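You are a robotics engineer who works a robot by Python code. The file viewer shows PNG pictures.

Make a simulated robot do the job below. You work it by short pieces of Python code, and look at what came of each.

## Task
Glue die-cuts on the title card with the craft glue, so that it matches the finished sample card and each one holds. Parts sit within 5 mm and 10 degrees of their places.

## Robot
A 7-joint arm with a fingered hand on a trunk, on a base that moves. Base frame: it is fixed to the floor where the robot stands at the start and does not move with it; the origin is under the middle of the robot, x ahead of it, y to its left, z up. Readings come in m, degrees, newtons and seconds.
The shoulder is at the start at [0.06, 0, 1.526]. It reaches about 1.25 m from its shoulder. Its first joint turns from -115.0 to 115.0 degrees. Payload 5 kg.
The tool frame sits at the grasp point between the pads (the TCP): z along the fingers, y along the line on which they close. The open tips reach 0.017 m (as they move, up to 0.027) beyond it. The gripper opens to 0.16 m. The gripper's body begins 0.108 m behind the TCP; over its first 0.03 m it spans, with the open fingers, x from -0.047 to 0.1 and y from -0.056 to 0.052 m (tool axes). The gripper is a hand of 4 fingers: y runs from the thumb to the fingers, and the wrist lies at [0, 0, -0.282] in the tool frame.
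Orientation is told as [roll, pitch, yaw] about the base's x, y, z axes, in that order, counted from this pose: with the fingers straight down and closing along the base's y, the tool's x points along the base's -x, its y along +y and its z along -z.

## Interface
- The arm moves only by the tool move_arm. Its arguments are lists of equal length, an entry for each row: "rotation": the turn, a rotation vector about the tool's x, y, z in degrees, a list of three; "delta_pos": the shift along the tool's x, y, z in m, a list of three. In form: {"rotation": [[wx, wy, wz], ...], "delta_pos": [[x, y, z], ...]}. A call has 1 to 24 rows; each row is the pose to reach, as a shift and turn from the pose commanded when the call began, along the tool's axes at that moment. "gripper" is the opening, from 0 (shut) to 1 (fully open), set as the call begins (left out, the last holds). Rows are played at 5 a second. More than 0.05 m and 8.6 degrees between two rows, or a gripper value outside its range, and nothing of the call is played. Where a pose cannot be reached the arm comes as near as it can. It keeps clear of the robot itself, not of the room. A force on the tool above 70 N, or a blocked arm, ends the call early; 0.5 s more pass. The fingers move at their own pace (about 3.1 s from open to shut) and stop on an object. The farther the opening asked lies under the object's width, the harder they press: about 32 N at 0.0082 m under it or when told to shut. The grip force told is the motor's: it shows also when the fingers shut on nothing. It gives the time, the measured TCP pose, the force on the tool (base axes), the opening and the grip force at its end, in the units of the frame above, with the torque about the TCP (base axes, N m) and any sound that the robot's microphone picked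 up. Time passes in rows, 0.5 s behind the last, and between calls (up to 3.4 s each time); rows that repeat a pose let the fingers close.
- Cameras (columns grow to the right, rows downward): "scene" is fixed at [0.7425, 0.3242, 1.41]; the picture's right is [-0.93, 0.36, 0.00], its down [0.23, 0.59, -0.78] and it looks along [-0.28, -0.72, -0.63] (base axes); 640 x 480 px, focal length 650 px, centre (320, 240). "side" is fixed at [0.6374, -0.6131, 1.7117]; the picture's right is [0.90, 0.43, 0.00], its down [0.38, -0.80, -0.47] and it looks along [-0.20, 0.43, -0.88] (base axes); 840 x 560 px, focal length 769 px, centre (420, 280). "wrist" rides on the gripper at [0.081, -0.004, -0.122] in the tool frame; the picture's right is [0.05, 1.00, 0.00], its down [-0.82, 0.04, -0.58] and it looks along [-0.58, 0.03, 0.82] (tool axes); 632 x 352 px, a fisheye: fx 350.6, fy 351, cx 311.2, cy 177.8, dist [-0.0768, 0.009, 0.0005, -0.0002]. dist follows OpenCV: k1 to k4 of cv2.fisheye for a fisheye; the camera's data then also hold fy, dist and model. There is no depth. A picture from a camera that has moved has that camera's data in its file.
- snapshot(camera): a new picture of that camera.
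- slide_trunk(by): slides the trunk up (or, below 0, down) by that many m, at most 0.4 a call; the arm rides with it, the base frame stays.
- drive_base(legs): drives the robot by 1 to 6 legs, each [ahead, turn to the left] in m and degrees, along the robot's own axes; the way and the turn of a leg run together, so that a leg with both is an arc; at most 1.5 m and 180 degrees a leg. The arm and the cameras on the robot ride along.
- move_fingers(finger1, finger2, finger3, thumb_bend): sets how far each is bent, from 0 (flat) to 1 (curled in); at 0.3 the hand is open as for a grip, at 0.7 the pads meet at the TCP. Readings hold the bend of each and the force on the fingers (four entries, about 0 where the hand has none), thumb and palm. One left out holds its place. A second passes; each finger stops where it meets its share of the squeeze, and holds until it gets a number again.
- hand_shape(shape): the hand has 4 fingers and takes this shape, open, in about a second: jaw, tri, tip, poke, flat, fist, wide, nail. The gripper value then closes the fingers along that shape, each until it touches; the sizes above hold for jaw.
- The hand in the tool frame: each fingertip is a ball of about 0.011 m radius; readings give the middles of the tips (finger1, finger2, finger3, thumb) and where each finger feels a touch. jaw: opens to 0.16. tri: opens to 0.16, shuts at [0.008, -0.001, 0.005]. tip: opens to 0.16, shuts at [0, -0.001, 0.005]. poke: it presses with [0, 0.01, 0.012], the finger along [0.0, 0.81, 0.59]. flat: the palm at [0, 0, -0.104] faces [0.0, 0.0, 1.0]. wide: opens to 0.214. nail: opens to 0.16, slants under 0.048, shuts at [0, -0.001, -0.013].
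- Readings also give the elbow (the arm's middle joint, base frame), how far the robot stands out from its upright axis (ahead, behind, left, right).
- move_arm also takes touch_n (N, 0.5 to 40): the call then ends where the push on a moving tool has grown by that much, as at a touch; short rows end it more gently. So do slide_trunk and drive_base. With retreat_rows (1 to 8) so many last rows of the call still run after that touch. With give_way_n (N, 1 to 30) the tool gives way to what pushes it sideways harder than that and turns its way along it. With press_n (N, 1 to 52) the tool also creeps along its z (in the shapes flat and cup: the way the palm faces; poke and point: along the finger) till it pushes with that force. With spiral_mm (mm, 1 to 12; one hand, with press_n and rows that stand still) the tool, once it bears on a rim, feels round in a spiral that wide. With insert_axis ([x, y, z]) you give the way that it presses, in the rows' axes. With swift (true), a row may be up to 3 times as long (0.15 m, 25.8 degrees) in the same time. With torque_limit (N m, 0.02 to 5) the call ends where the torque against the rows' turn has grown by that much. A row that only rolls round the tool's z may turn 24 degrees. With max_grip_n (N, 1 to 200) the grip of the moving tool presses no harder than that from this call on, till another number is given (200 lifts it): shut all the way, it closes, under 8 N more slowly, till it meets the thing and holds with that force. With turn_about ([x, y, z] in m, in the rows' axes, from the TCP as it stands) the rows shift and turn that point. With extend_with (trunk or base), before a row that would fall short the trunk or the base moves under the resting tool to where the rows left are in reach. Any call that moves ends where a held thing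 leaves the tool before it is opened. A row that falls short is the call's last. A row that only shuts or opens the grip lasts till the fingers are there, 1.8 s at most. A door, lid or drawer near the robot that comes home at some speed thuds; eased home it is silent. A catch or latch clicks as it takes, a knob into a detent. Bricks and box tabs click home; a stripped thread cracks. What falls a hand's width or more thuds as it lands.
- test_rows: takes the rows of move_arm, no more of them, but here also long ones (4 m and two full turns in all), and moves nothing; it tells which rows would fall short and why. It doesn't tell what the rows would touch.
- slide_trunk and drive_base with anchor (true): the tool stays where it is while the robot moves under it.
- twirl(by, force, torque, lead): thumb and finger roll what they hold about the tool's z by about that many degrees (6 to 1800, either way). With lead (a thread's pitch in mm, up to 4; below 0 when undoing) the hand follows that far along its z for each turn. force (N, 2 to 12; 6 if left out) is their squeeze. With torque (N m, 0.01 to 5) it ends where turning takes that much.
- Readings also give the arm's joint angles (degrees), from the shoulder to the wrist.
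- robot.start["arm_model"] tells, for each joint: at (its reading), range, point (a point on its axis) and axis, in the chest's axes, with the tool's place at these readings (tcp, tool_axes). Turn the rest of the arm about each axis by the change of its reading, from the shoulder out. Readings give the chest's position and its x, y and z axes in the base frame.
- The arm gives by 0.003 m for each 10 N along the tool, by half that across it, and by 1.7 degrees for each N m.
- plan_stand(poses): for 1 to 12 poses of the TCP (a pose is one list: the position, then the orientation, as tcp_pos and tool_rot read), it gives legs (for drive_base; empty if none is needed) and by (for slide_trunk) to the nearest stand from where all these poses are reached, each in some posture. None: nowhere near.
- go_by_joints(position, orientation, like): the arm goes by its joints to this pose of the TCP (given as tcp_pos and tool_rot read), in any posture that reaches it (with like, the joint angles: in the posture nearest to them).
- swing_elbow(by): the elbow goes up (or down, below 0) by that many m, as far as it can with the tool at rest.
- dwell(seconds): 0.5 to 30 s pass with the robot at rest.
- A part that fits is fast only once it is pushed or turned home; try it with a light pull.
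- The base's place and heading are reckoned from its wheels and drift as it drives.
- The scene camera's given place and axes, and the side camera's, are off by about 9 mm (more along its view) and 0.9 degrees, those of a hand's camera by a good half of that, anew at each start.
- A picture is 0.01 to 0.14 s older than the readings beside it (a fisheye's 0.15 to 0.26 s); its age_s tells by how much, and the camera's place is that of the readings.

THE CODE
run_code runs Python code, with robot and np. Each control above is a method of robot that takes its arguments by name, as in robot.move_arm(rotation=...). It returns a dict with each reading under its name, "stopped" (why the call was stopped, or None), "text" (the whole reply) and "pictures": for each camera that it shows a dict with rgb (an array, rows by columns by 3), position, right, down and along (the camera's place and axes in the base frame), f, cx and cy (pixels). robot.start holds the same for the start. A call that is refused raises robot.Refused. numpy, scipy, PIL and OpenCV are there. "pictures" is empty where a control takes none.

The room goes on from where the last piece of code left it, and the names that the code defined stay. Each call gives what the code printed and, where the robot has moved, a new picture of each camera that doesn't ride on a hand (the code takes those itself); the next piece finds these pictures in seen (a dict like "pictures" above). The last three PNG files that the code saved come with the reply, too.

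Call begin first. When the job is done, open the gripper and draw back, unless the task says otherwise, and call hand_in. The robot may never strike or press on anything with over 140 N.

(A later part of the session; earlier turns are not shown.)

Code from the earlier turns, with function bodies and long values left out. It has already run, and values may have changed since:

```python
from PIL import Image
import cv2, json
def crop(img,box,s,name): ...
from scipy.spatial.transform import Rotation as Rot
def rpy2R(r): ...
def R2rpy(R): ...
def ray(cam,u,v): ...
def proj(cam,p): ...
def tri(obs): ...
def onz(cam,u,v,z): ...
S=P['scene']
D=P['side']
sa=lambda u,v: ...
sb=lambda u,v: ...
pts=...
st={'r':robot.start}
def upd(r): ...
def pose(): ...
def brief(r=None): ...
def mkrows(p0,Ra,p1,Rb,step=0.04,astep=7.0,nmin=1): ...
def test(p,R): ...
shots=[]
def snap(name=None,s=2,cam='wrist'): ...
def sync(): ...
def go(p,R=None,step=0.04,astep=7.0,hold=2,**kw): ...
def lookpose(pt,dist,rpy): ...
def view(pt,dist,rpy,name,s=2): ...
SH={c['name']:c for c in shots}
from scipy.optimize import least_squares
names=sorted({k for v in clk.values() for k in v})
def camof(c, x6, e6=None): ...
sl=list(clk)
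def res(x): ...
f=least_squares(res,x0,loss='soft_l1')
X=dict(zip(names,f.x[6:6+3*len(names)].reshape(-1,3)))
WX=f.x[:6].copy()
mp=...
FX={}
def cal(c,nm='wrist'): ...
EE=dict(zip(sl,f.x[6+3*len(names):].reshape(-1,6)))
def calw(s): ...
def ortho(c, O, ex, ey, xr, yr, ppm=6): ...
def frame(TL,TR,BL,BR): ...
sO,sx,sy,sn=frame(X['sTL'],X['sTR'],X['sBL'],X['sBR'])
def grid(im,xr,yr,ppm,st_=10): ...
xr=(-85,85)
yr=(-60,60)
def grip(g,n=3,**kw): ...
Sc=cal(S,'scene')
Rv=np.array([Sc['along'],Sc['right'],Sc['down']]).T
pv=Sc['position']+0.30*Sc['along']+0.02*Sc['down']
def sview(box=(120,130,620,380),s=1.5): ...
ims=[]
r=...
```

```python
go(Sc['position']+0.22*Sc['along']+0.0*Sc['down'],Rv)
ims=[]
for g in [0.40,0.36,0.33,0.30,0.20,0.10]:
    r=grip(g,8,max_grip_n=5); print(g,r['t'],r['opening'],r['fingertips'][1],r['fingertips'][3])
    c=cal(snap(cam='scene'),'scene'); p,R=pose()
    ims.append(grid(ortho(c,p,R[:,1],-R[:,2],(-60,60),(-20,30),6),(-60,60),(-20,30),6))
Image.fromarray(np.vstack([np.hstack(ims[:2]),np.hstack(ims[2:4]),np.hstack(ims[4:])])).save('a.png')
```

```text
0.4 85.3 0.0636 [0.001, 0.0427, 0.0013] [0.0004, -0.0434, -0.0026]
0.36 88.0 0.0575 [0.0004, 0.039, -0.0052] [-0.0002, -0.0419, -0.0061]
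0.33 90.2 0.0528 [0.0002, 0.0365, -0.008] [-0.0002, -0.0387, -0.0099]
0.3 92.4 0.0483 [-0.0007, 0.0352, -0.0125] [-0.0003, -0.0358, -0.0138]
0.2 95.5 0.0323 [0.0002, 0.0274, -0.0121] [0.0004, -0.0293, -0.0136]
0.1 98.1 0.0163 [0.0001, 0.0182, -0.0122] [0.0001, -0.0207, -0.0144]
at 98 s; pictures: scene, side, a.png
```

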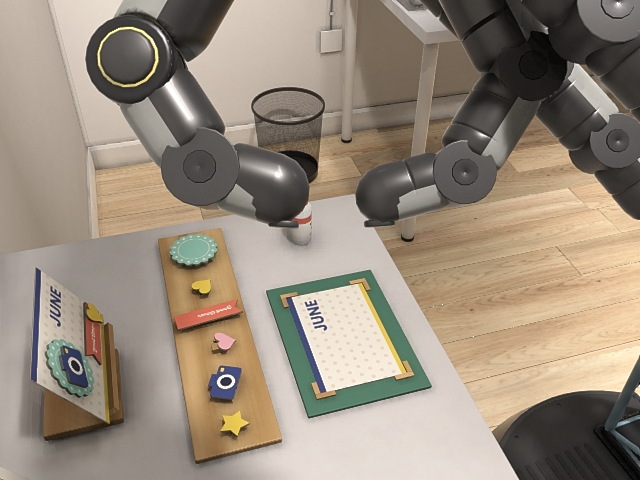

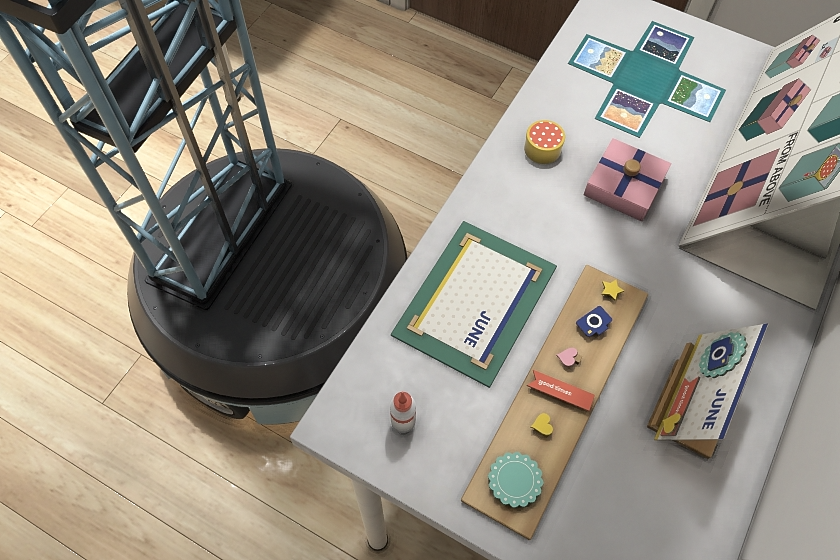

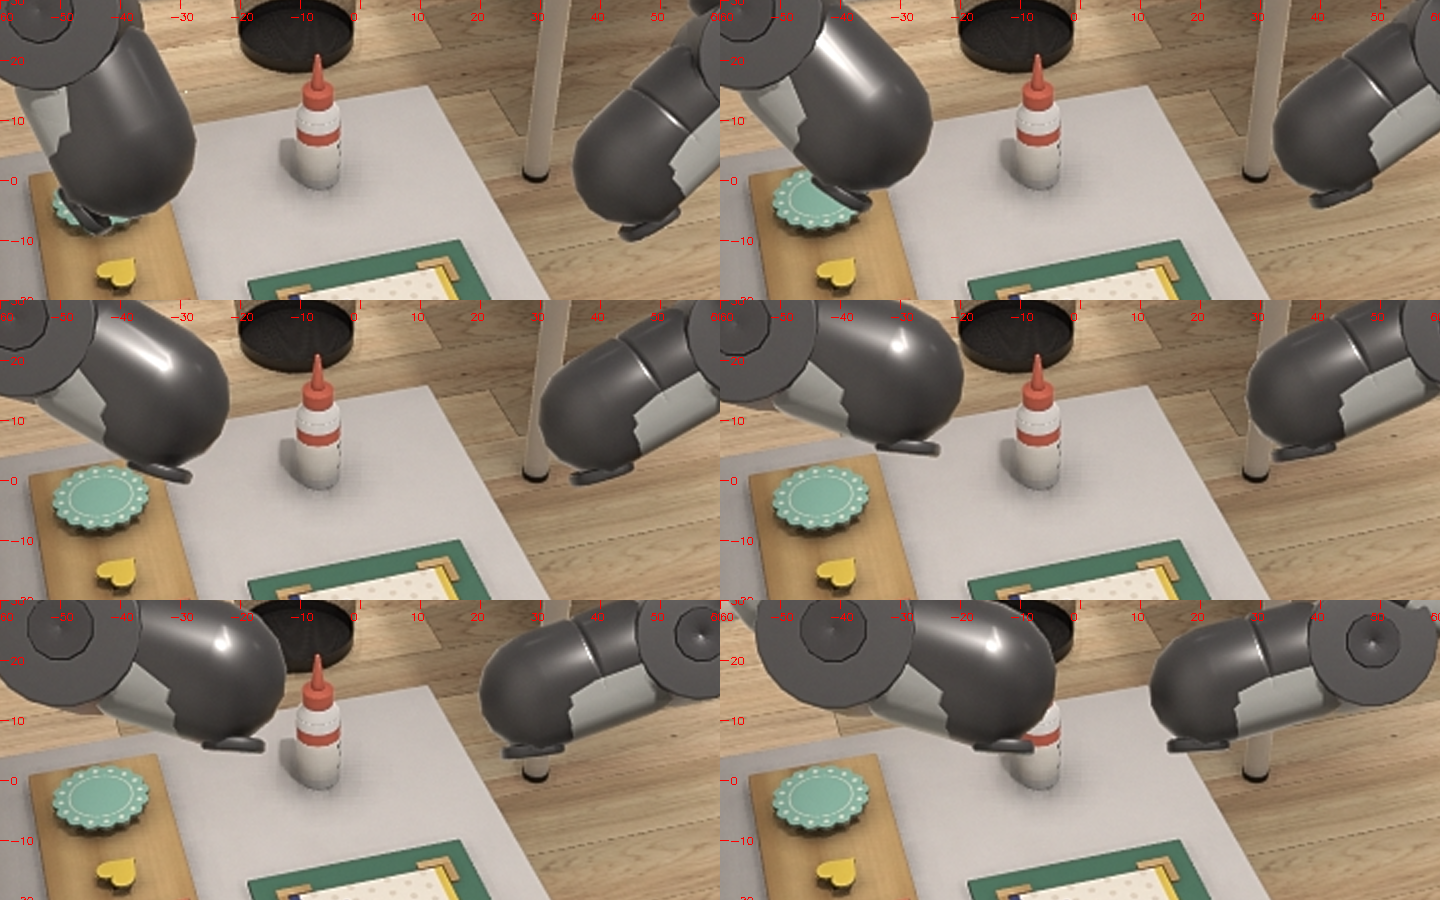

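```python
for i in range(3):
    r=grip(0.0,6,max_grip_n=4); print(r['t'],r['opening'],r['finger_force'],r['bend'],r['fingertips'])
ims=[]
def tv():
    c=cal(snap(cam='scene'),'scene'); p,R=pose()
    return grid(ortho(c,p,R[:,1],-R[:,2],(-90,90),(-30,80),4),(-90,90),(-30,80),4)
ims.append(tv())
r=grip(0.25,8); print(r['t'],r['opening'],r['finger_force'],r['bend'],r['fingertips'])
upd(robot.hand_shape(shape='jaw'))
r=grip(0.175,16,max_grip_n=200); print(r['t'],r['opening'],r['finger_force'],r['bend'],r['fingertips']); ims.append(tv())
r=upd(robot.hand_shape(shape='poke')); r=upd(robot.dwell(seconds=1)); print(r['t'],r['opening'],r['finger_force'],r['bend'],r['fingertips']); ims.append(tv())
upd(robot.hand_shape(shape='tip'))
r=grip(0.1,16); print(r['t'],r['opening'],r['finger_force'],r['bend'],r['fingertips']); ims.append(tv())
Image.fromarray(np.vstack([np.hstack(ims[:2]),np.hstack(ims[2:4])])).save('a.png')
```

```text
100.4 0.0002 4.8 [0.18, 0.75, 0.13, 0.85] [[0.0302, 0.1057, -0.0005], [-0.0003, 0.007, -0.0127], [-0.029, 0.1108, -0.0035], [-0.0001, -0.0122, -0.0137]]
101.8 0.0002 3.6 [0.18, 0.75, 0.13, 0.85] [[0.0296, 0.1047, -0.0013], [-0.0003, 0.007, -0.0127], [-0.0304, 0.1101, -0.0015], [-0.0001, -0.0122, -0.0137]]
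103.1 0.0002 4.1 [0.18, 0.75, 0.13, 0.85] [[0.0296, 0.1047, -0.0013], [-0.0003, 0.007, -0.0127], [-0.0304, 0.1101, -0.0015], [-0.0001, -0.0122, -0.0137]]
105.7 0.0396 0.0 [0.01, 0.65, 0.01, 0.5] [[0.0302, 0.1253, -0.0145], [0.0002, 0.03, -0.0119], [-0.0303, 0.1255, -0.0155], [0.0004, -0.0329, -0.0143]]
112.4 0.0278 0.1 [0.63, 0.63, 0.63, 0.63] [[0.0302, 0.0239, 0.0074], [-0.0003, 0.0245, 0.0065], [-0.0302, 0.0238, 0.0055], [0.0009, -0.0275, 0.0033]]
115.0 0.0 0.1 [0.81, 0.8, 0.81, 0.35] [[0.0305, 0.0138, -0.0386], [-0.0004, 0.0141, -0.0388], [-0.031, 0.0137, -0.0387], [0.0, -0.0004, 0.0042]]
121.9 0.0162 0.1 [0.02, 0.66, 0.01, 0.66] [[0.0299, 0.1229, -0.0132], [-0.0004, 0.0185, 0.0057], [-0.0298, 0.1252, -0.0147], [0.0, -0.0214, 0.0042]]
at 122 s; pictures: scene, side, a.png
```

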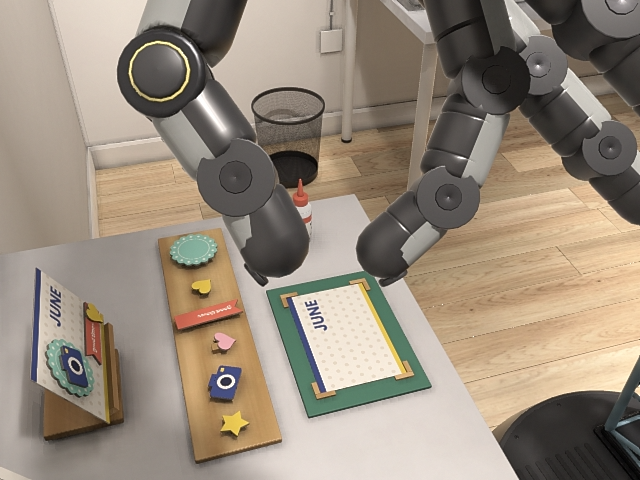

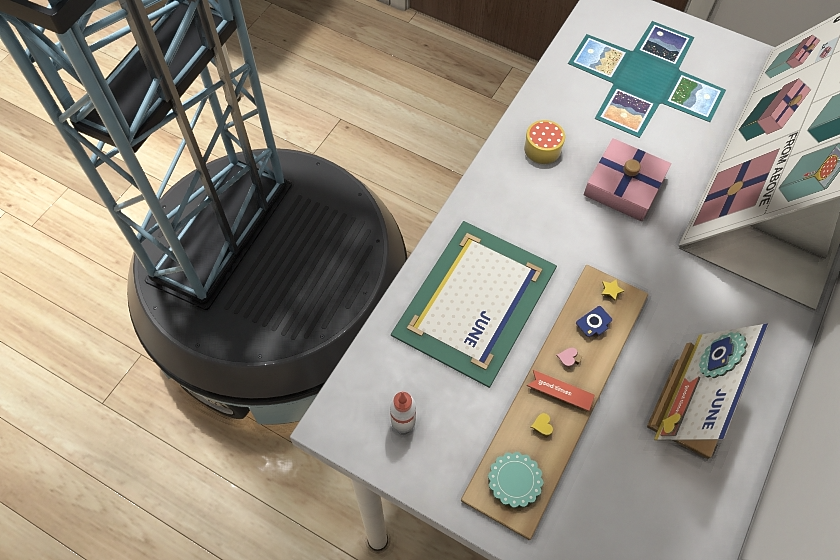

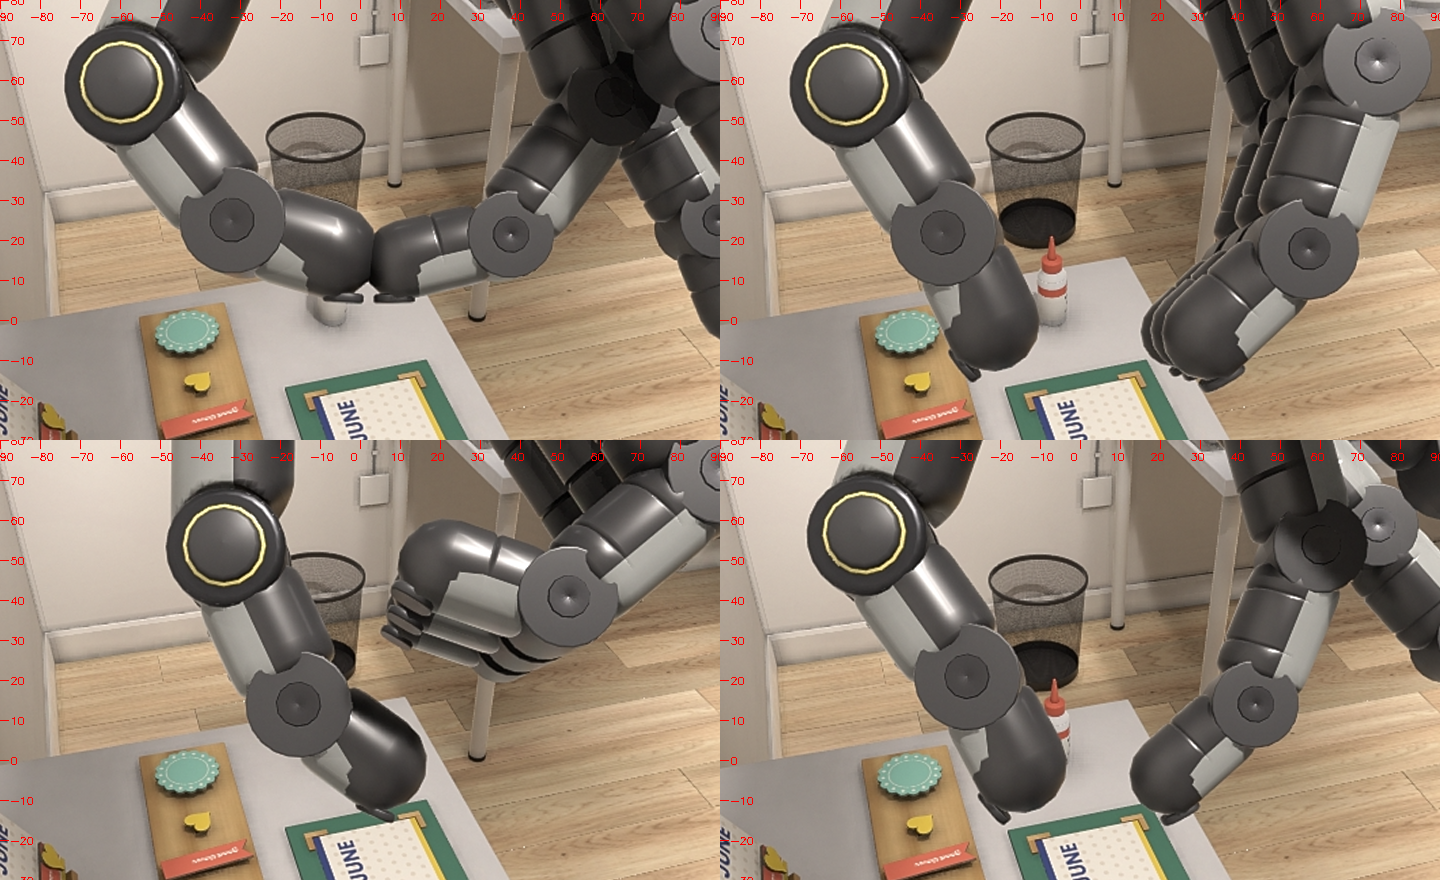

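```python
upd(robot.hand_shape(shape='nail'))
grip(0.2,12)
for g in [0.14,0.11,0.085,0.05]:
    r=grip(g,8,max_grip_n=5); print(g,r['opening'],r['bend'],r['fingertips'])
grip(0.6,1)
go([0.56,-0.08,1.12],[0,-10,60])
go([0.58,-0.25,1.02],[0,0,0])
c12=view([0.66,-0.345,0.818],0.20,[0,15,0],'w12')
c13=view([0.665,-0.265,0.818],0.20,[0,15,0],'w13')
c14=view([0.673,-0.135,0.818],0.20,[0,15,0],'w14')
```

```text
0.14 0.0218 [0.01, 0.7, 0.02, 0.55] [[0.0299, 0.1257, -0.0149], [0.0001, 0.0207, -0.0121], [-0.0301, 0.1242, -0.014], [0.0006, -0.0239, -0.0142]]
0.11 0.0167 [0.04, 0.71, 0.02, 0.57] [[0.0299, 0.1207, -0.0113], [0.0005, 0.0191, -0.0123], [-0.0304, 0.1226, -0.0122], [0.0004, -0.0213, -0.0138]]
0.085 0.0136 [0.02, 0.72, 0.02, 0.57] [[0.0294, 0.1235, -0.0149], [0.0006, 0.0167, -0.0122], [-0.0304, 0.1226, -0.0122], [0.0004, -0.0205, -0.0143]]
0.05 0.0073 [0.01, 0.73, 0.02, 0.59] [[0.0301, 0.1256, -0.0155], [0.0003, 0.0138, -0.012], [-0.0296, 0.1239, -0.0157], [0.0002, -0.0167, -0.014]]
OFF by [0.0003 0.0151 0.0081] ['out of reach, approached as far as the arm can: row 9 (row 9: joint 7 at its end (1 is at the shoulder); short by 0.017 m and 5.0 degrees)']
OFF by [-0.0574  0.1102  0.1613] ['out of reach, approached as far as the arm can: row 1 (row 1: joint 7 at its end (1 is at the shoulder); short by 0.037 m and 3.0 degrees)']
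w12 [0.5802, -0.2358, 1.0269] [0.5, -0.8, 5.2] [-13.7, 73.6, -46.7, 112.0, 89.8, 44.9, 172.7]
OFF by [-0.0633  0.0463  0.1628] ['out of reach, approached as far as the arm can: row 1 (row 1: joint 7 at its end (1 is at the shoulder); short by 0.01 m and 0.0 degrees)']
w13 [0.5793, -0.2203, 1.0283] [0.2, -1.3, 5.2] [-13.7, 71.6, -44.3, 113.5, 90.2, 41.9, 172.2]
OFF by [-0.0701 -0.0707  0.1643] ['out of reach, approached as far as the arm can: row 1 (row 1: joint 7 at its end (1 is at the shoulder); short by 0.019 m and 0.0 degrees)']
w14 [0.5796, -0.2063, 1.0304] [0.1, -1.4, 5.7] [-15.4, 71.2, -44.5, 114.4, 90.6, 41.9, 172.4]
at 147 s; pictures: scene, side, w12.png, w13.png, w14.png
```

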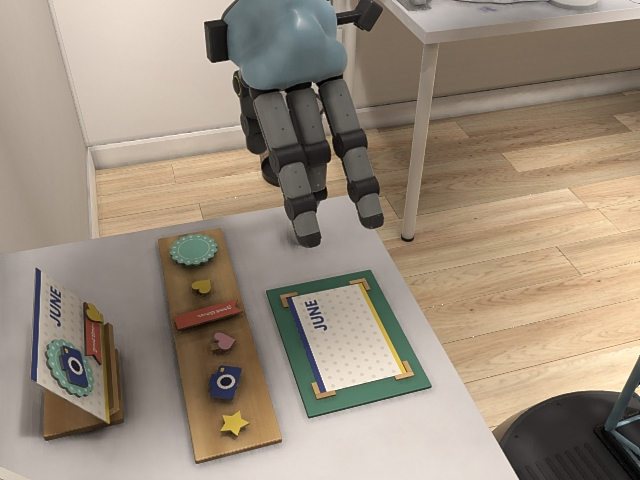

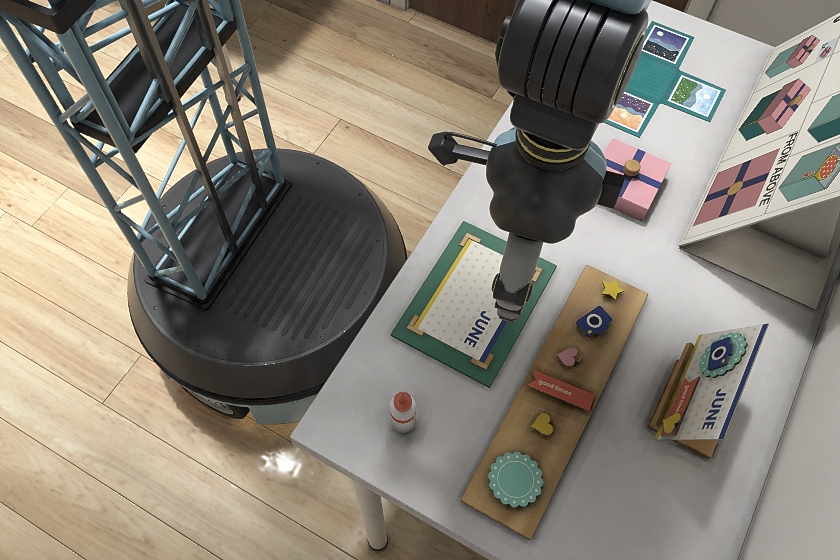

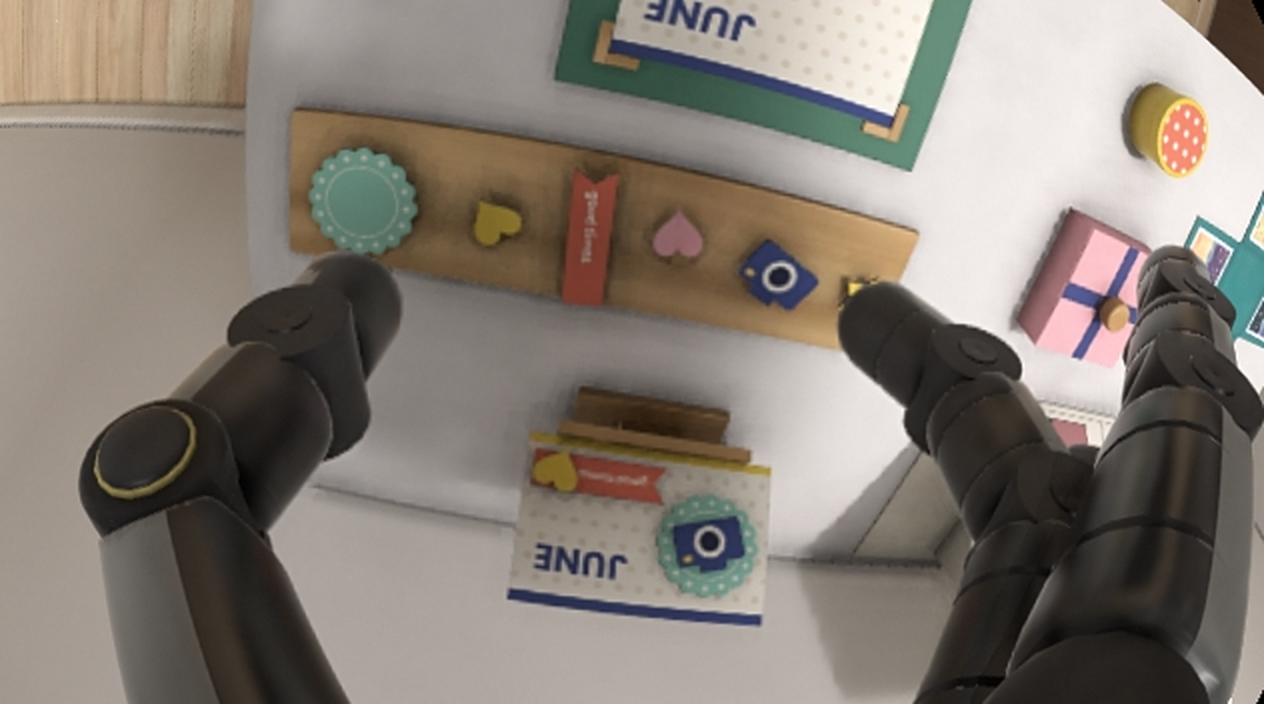

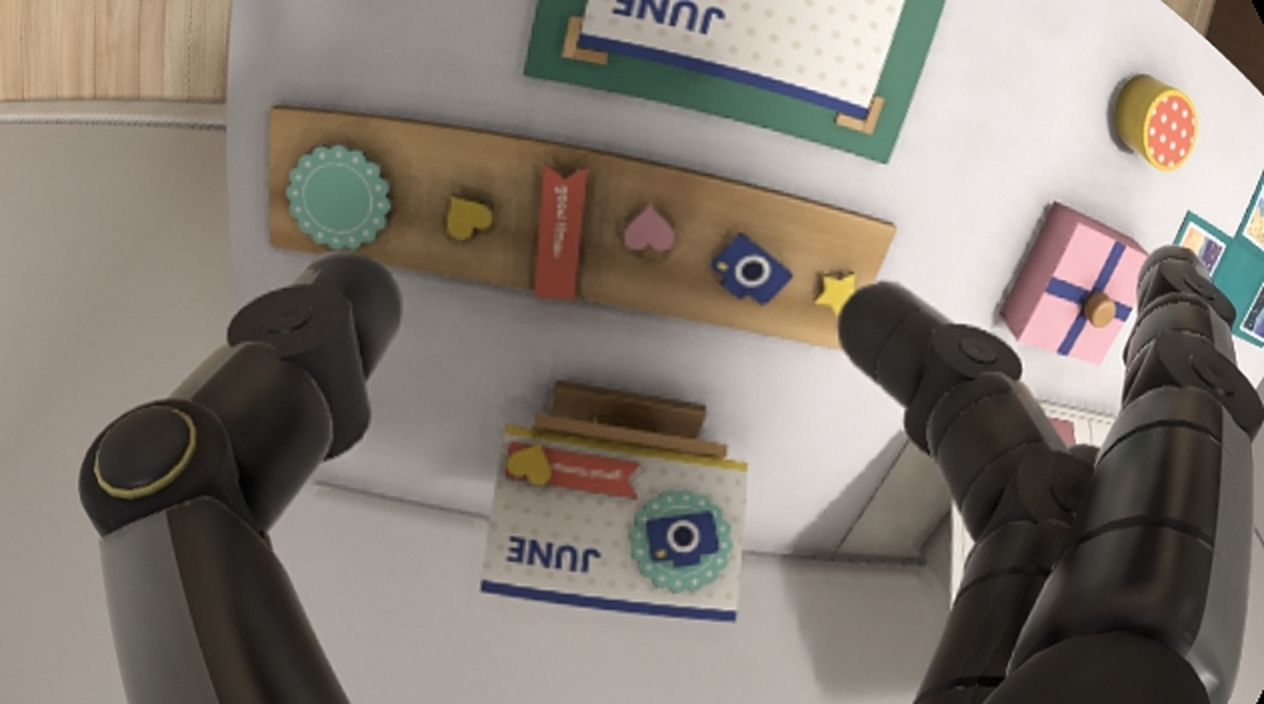

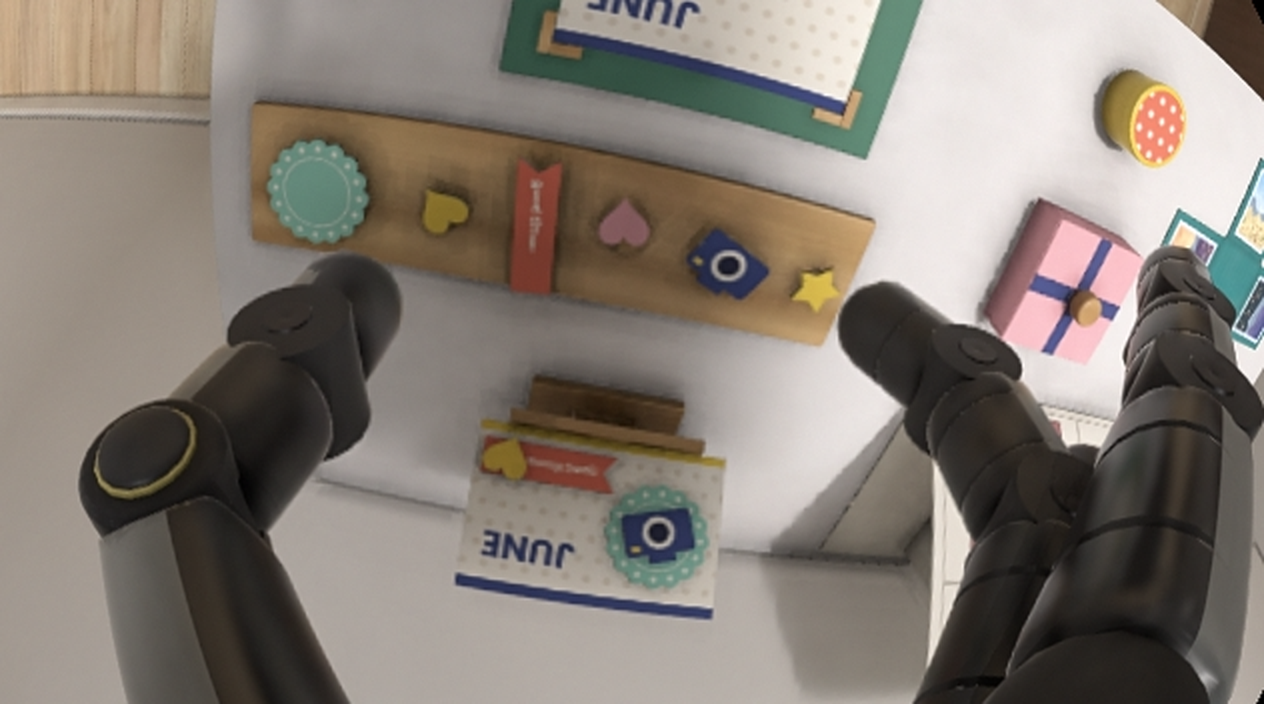

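```python
sync()
class Short(Exception): pass
def go(p,R=None,step=0.04,astep=7.0,hold=2,**kw):
    p=np.array(p,float)
    if R is None: R=st['cmd'][1]
    R=np.array(R,float)
    if R.shape==(3,): R=rpy2R(R)
    while True:
        p0,Ra=st['cmd']
        ro,dp=mkrows(p0,Ra,p,R,step,astep)
        last=len(ro)+hold<=24
        if last: ro+= [ro[-1]]*hold; dp+=[dp[-1]]*hold
        else: ro=ro[:20];dp=dp[:20]
        r=upd(robot.move_arm(rotation=ro,delta_pos=dp,**kw))
        st['cmd']=(p0+Ra@np.array(dp[-1]),Ra@Rot.from_rotvec(ro[-1],degrees=True).as_matrix())
        bad=[l for l in r['text'].split('\n') if 'short by' in l or 'out of reach' in l]
        if bad: sync(); raise Short(bad)
        if r['stopped']:
            sync()
            if 'touch_n' in kw: return r
            raise Short(r['stopped'])
        if last: break
    pm,Rm=pose()
    if np.linalg.norm(pm-p)>0.004: print('OFF by',pm-p)
    return r
go([0.60,-0.22,1.03],[0,0,95])
go([0.66,-0.33,1.0],[0,0,180])
c15=view([0.66,-0.345,0.818],0.21,[0,10,180],'w15')
c16=view([0.665,-0.265,0.818],0.21,[0,10,180],'w16')
c17=view([0.673,-0.135,0.818],0.21,[0,10,180],'w17')
```

```text
w15 [0.6897, -0.343, 0.8717] [-0.2, 9.9, 179.6] [7.9, 85.8, -31.7, 83.7, 90.6, 33.0, -4.5]
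w16 [0.6948, -0.2618, 0.8715] [-0.2, 9.9, 179.7] [2.6, 84.6, -28.1, 88.0, 95.7, 28.7, -6.2]
w17 [0.7033, -0.1344, 0.871] [-0.2, 9.9, 179.7] [-6.4, 82.1, -23.3, 93.2, 102.6, 22.9, -6.1]
at 159 s; pictures: scene, side, w15.png, w16.png, w17.png
```

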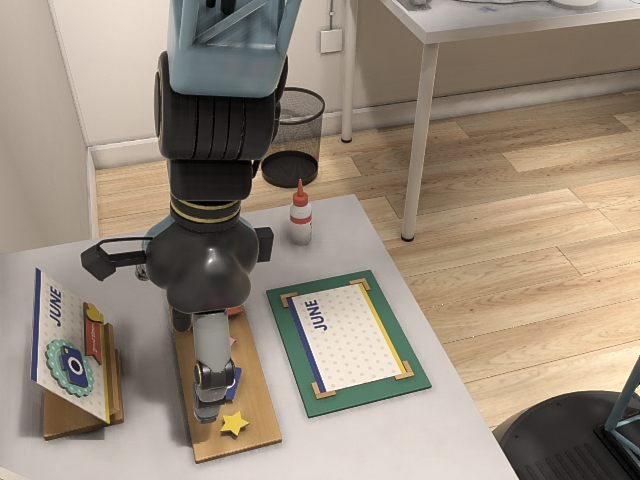

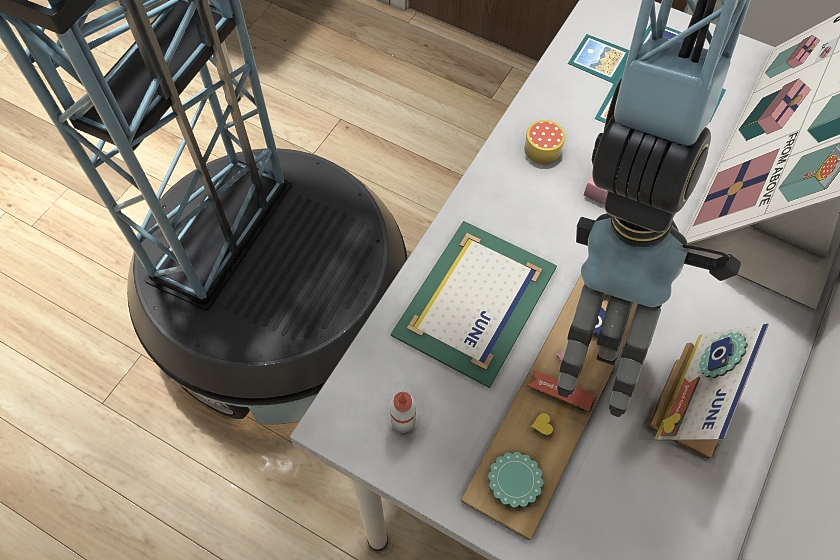

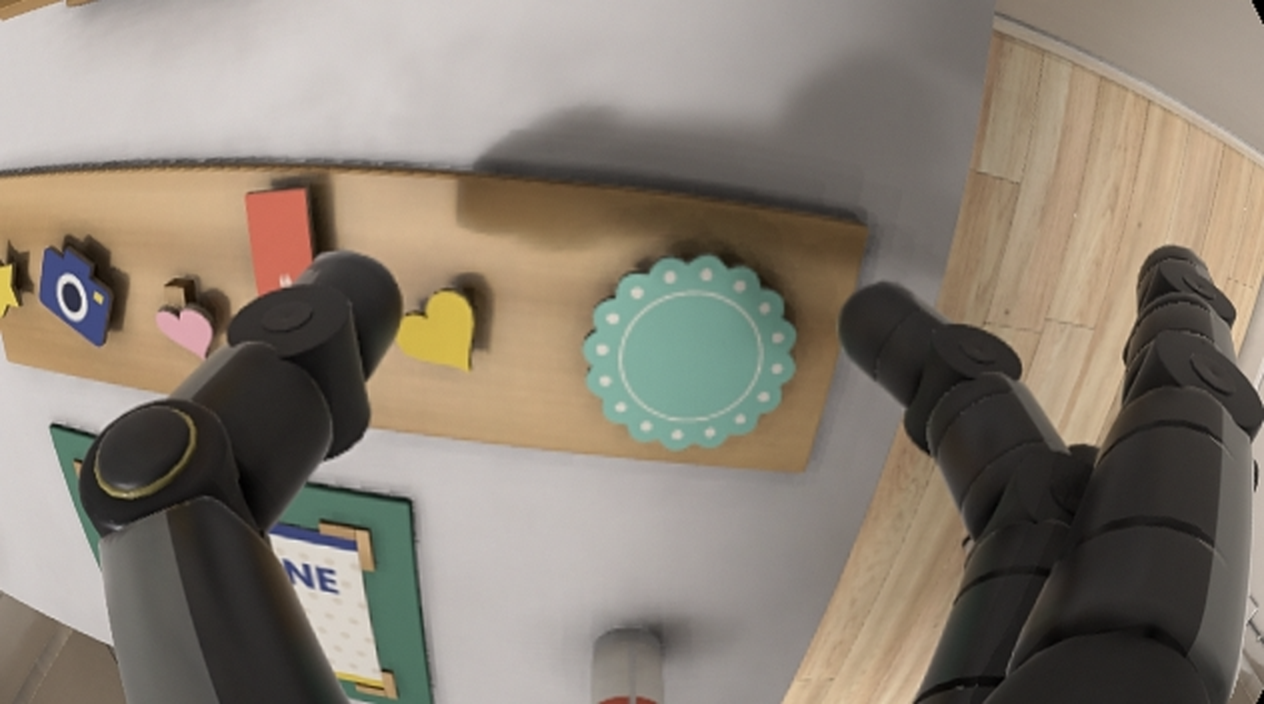

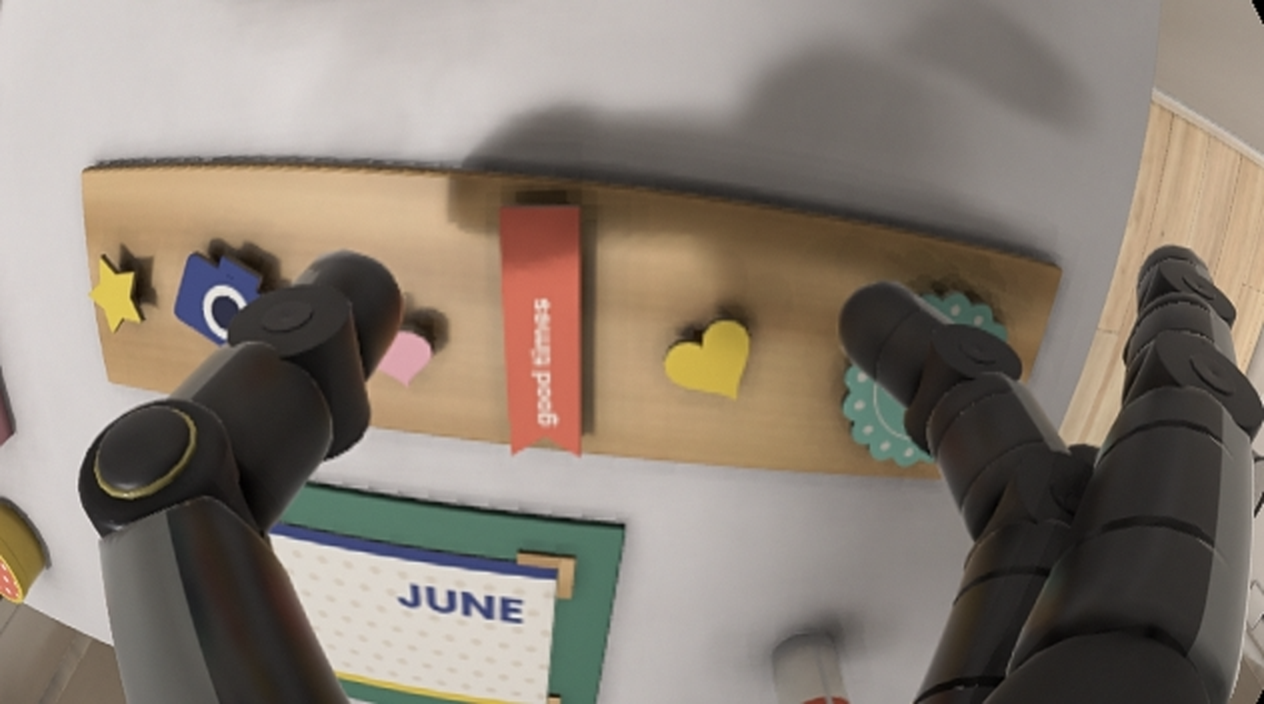

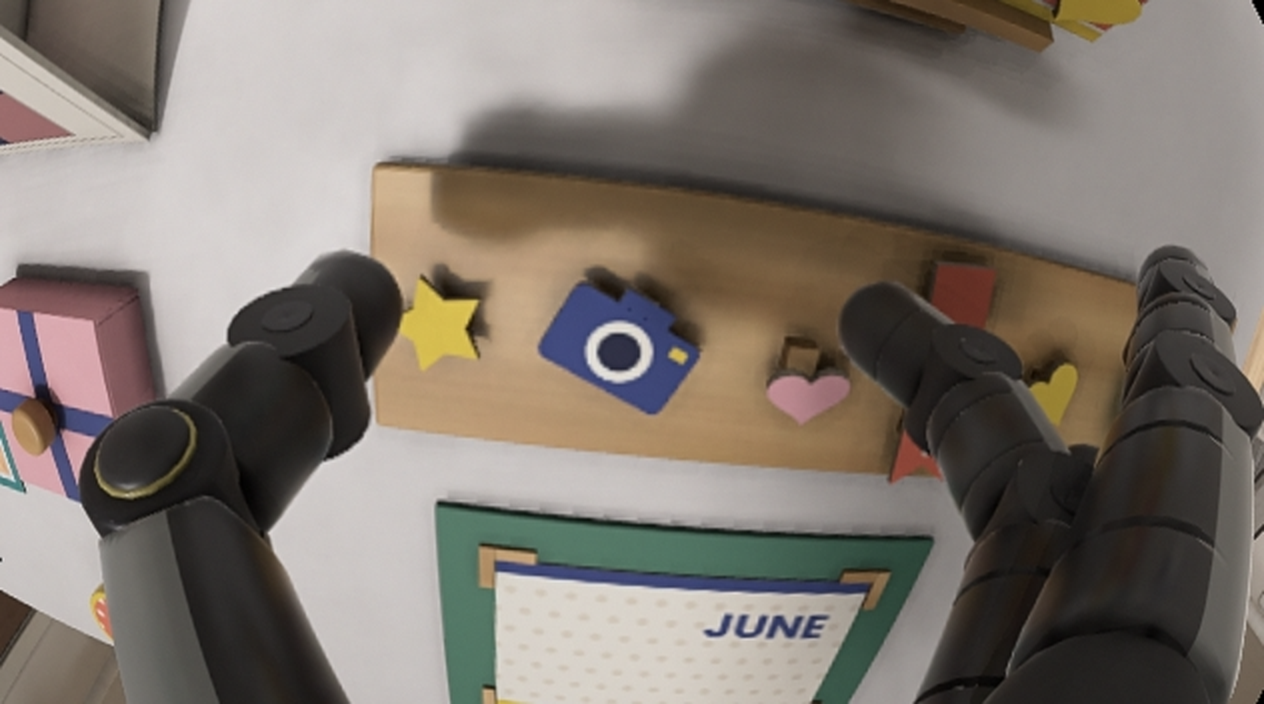

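```python
go([0.66,-0.2,0.97],[0,0,180])
SH={c['name']:c for c in shots}
EX=np.array([0,-1.,0]);EY=np.array([1.,0,0])
def top(c,ctr,z,half=40,ppm=4.5):
    return grid(ortho(c,[ctr[0],ctr[1],z],EX,EY,(-half,half),(-half,half),ppm),(-half,half),(-half,half),ppm)
zt=0.8186
rows=[]
for ctr,ss in [((0.658,-0.3635),['w15','w12','w0','w9']),((0.663,-0.29),['w16','w15','w4','w7']),((0.673,-0.1345),['w17','w4','w8','w2'])]:
    rows.append(np.hstack([top(calw(s),ctr,zt) for s in ss]))
Image.fromarray(np.vstack(rows)).save('a.png')
Image.fromarray(np.hstack([top(calw(s),(0.667,-0.238),zt,50,4.5) for s in ['w16','w4','w7']])).save('b.png')
```

```text
at 160 s; pictures: scene, side, a.png, b.png
```

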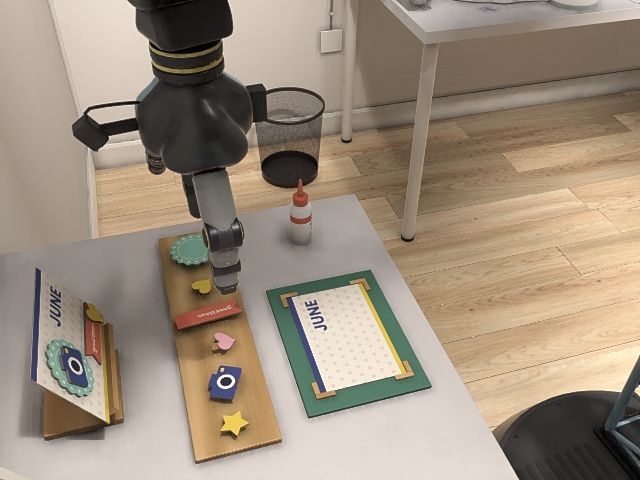

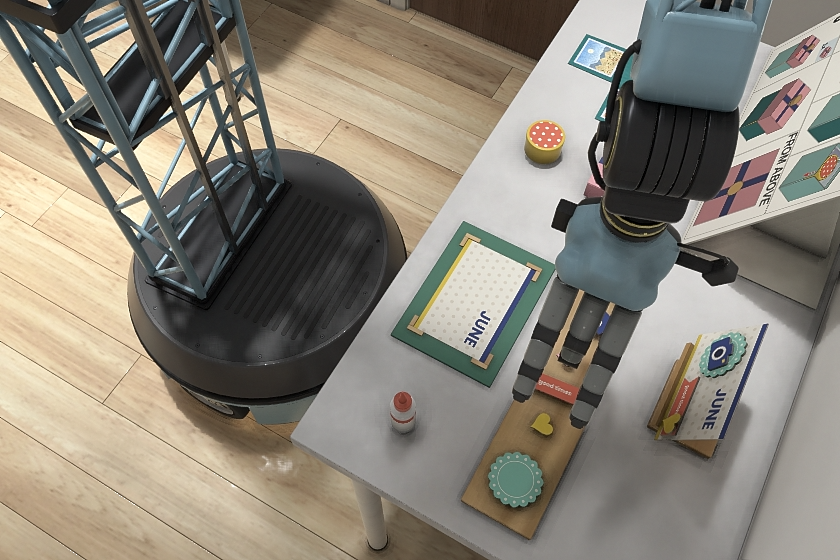

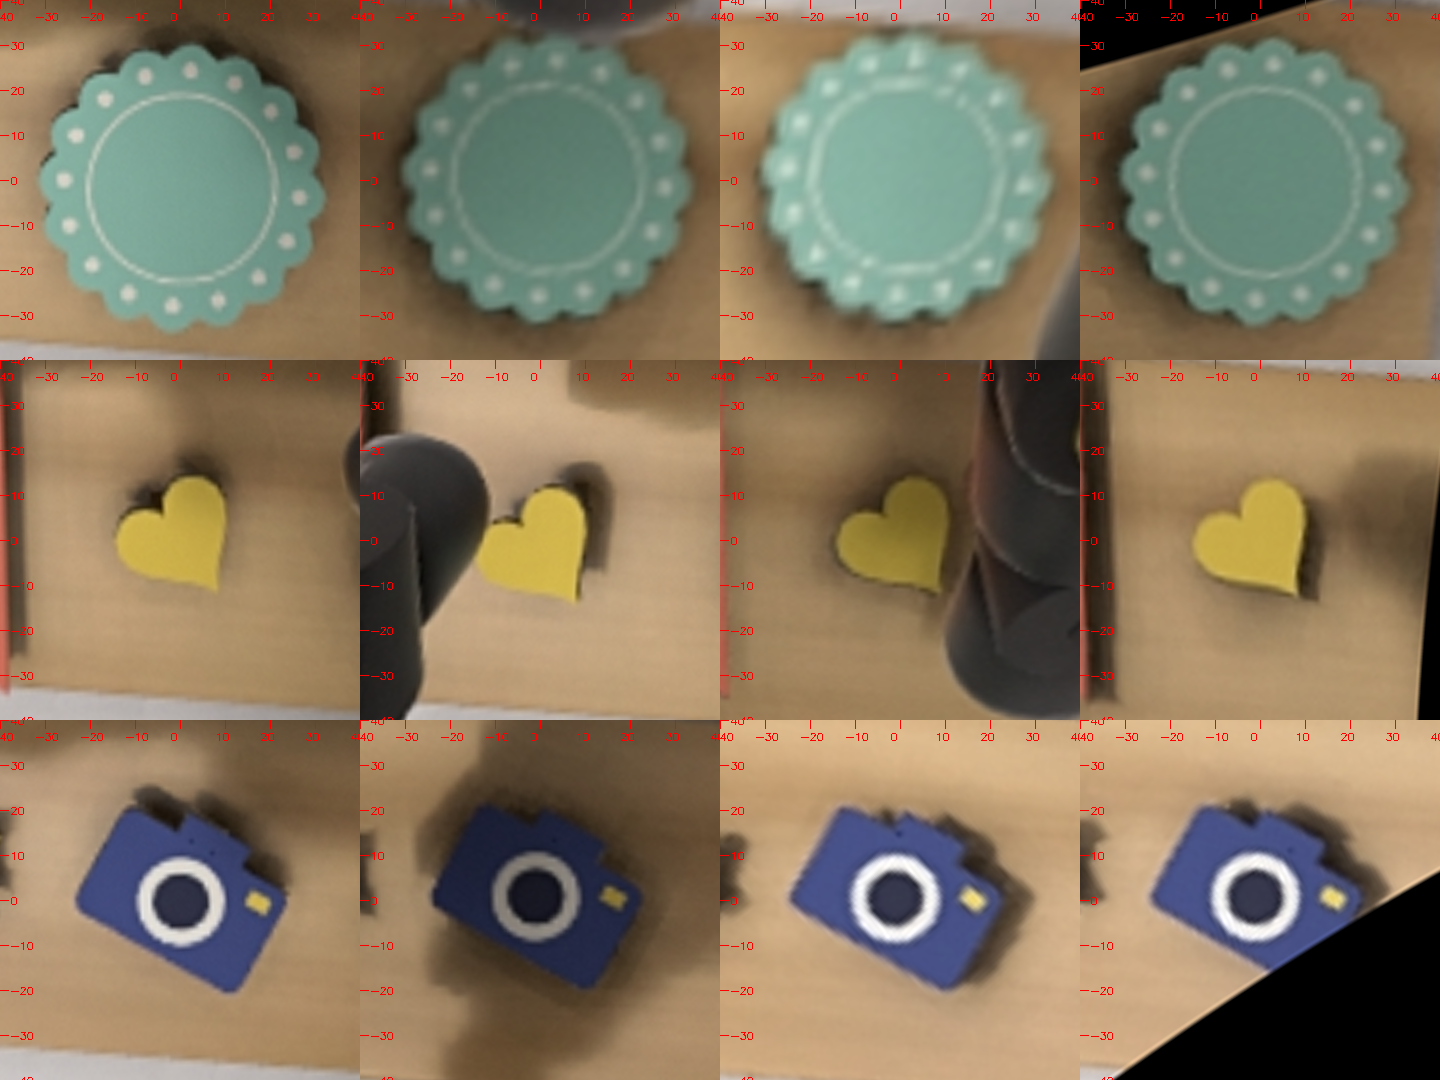

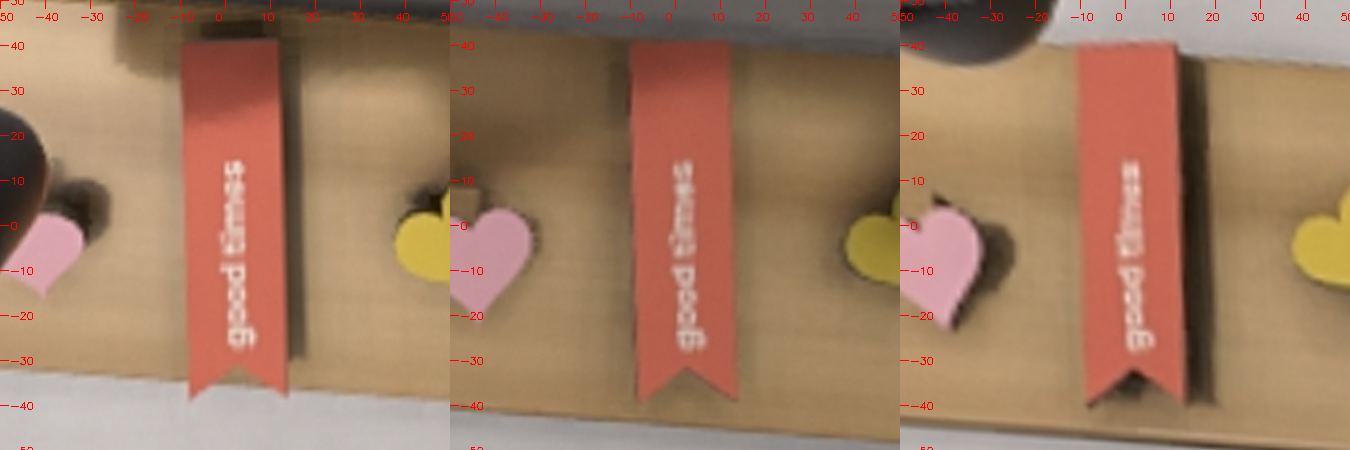

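```python
ca=np.radians(-4.1)
cx=EX*np.cos(ca)+EY*np.sin(ca); cy=-EX*np.sin(ca)+EY*np.cos(ca); cO=np.array([0.5227,-0.1636,0.806])
def C(u,v,z=None):
    p=cO+cx*u*1e-3+cy*v*1e-3
    if z is not None: p[2]=z
    return p
def cardview(c,z=0.806,ppm=4,xr=(-85,85),yr=(-60,60)): return grid(ortho(c,C(0,0,z),cx,cy,xr,yr,ppm),xr,yr,ppm)
ims=[cardview(calw(s)) for s in ['w5','w7','w9','w6']]
Image.fromarray(np.vstack([np.hstack(ims[:2]),np.hstack(ims[2:])])).save('a.png')
def still(n=4,**kw):
    r=upd(robot.move_arm(rotation=[[0,0,0]]*n,delta_pos=[[0,0,0]]*n,**kw)); return r
def meanF(r):
    for k in r:
        if 'mean' in k: return np.array(r[k])
    return np.array(r['wrist_force'])
grip(0.2,1,max_grip_n=5)
go(C(-36.8,4.2,0.90),[0,0,187])
go(C(-36.8,4.2,0.815),step=0.015)
r=still(); print(r['text'])
```

```text
t: 167.0
tcp_pos: [0.5302, -0.1252, 0.8143]
tool_rot: [-0.1, 0.0, -173.2]
wrist_force: [-0.3, -0.2, 0.0]
mean force: [-0.07, 0.22, -0.1]
torque: [-0.02, 0.05, -0.02]
opening: 0.0328
finger_force: 0.1
shape: nail
bend: [0.02, 0.67, 0.01, 0.52]
finger forces: [0.0, 0.0, 0.1, 0.0, 0.1, 0.0]
fingertips: [[0.0301, 0.1228, -0.0126], [0.0007, 0.0267, -0.0117], [-0.0305, 0.1259, -0.0151], [0.0001, -0.0291, -0.0133]]
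joint angles: [-7.6, 86.9, -22.1, 104.6, 115.5, 24.7, -28.1]
elbow: [0.559, 0.0509, 1.5248]
joints allow a turn about the tool's z of: [260.0, -140.0]
trunk travel left (down, up): [-0.892, 0.098]
robot x, y, heading: [0.0015, 0.0033, -0.1]
stands out: [0.64, 0.31, 0.35, 0.35]
chest position: [0.0002, 0.0012, 1.5363]
chest axes: [[1.0, 0.0, -0.0001], [0.0, 1.0, -0.0001], [0.0001, 0.0001, 1.0]]
at 167 s; pictures: scene, side, a.png
```

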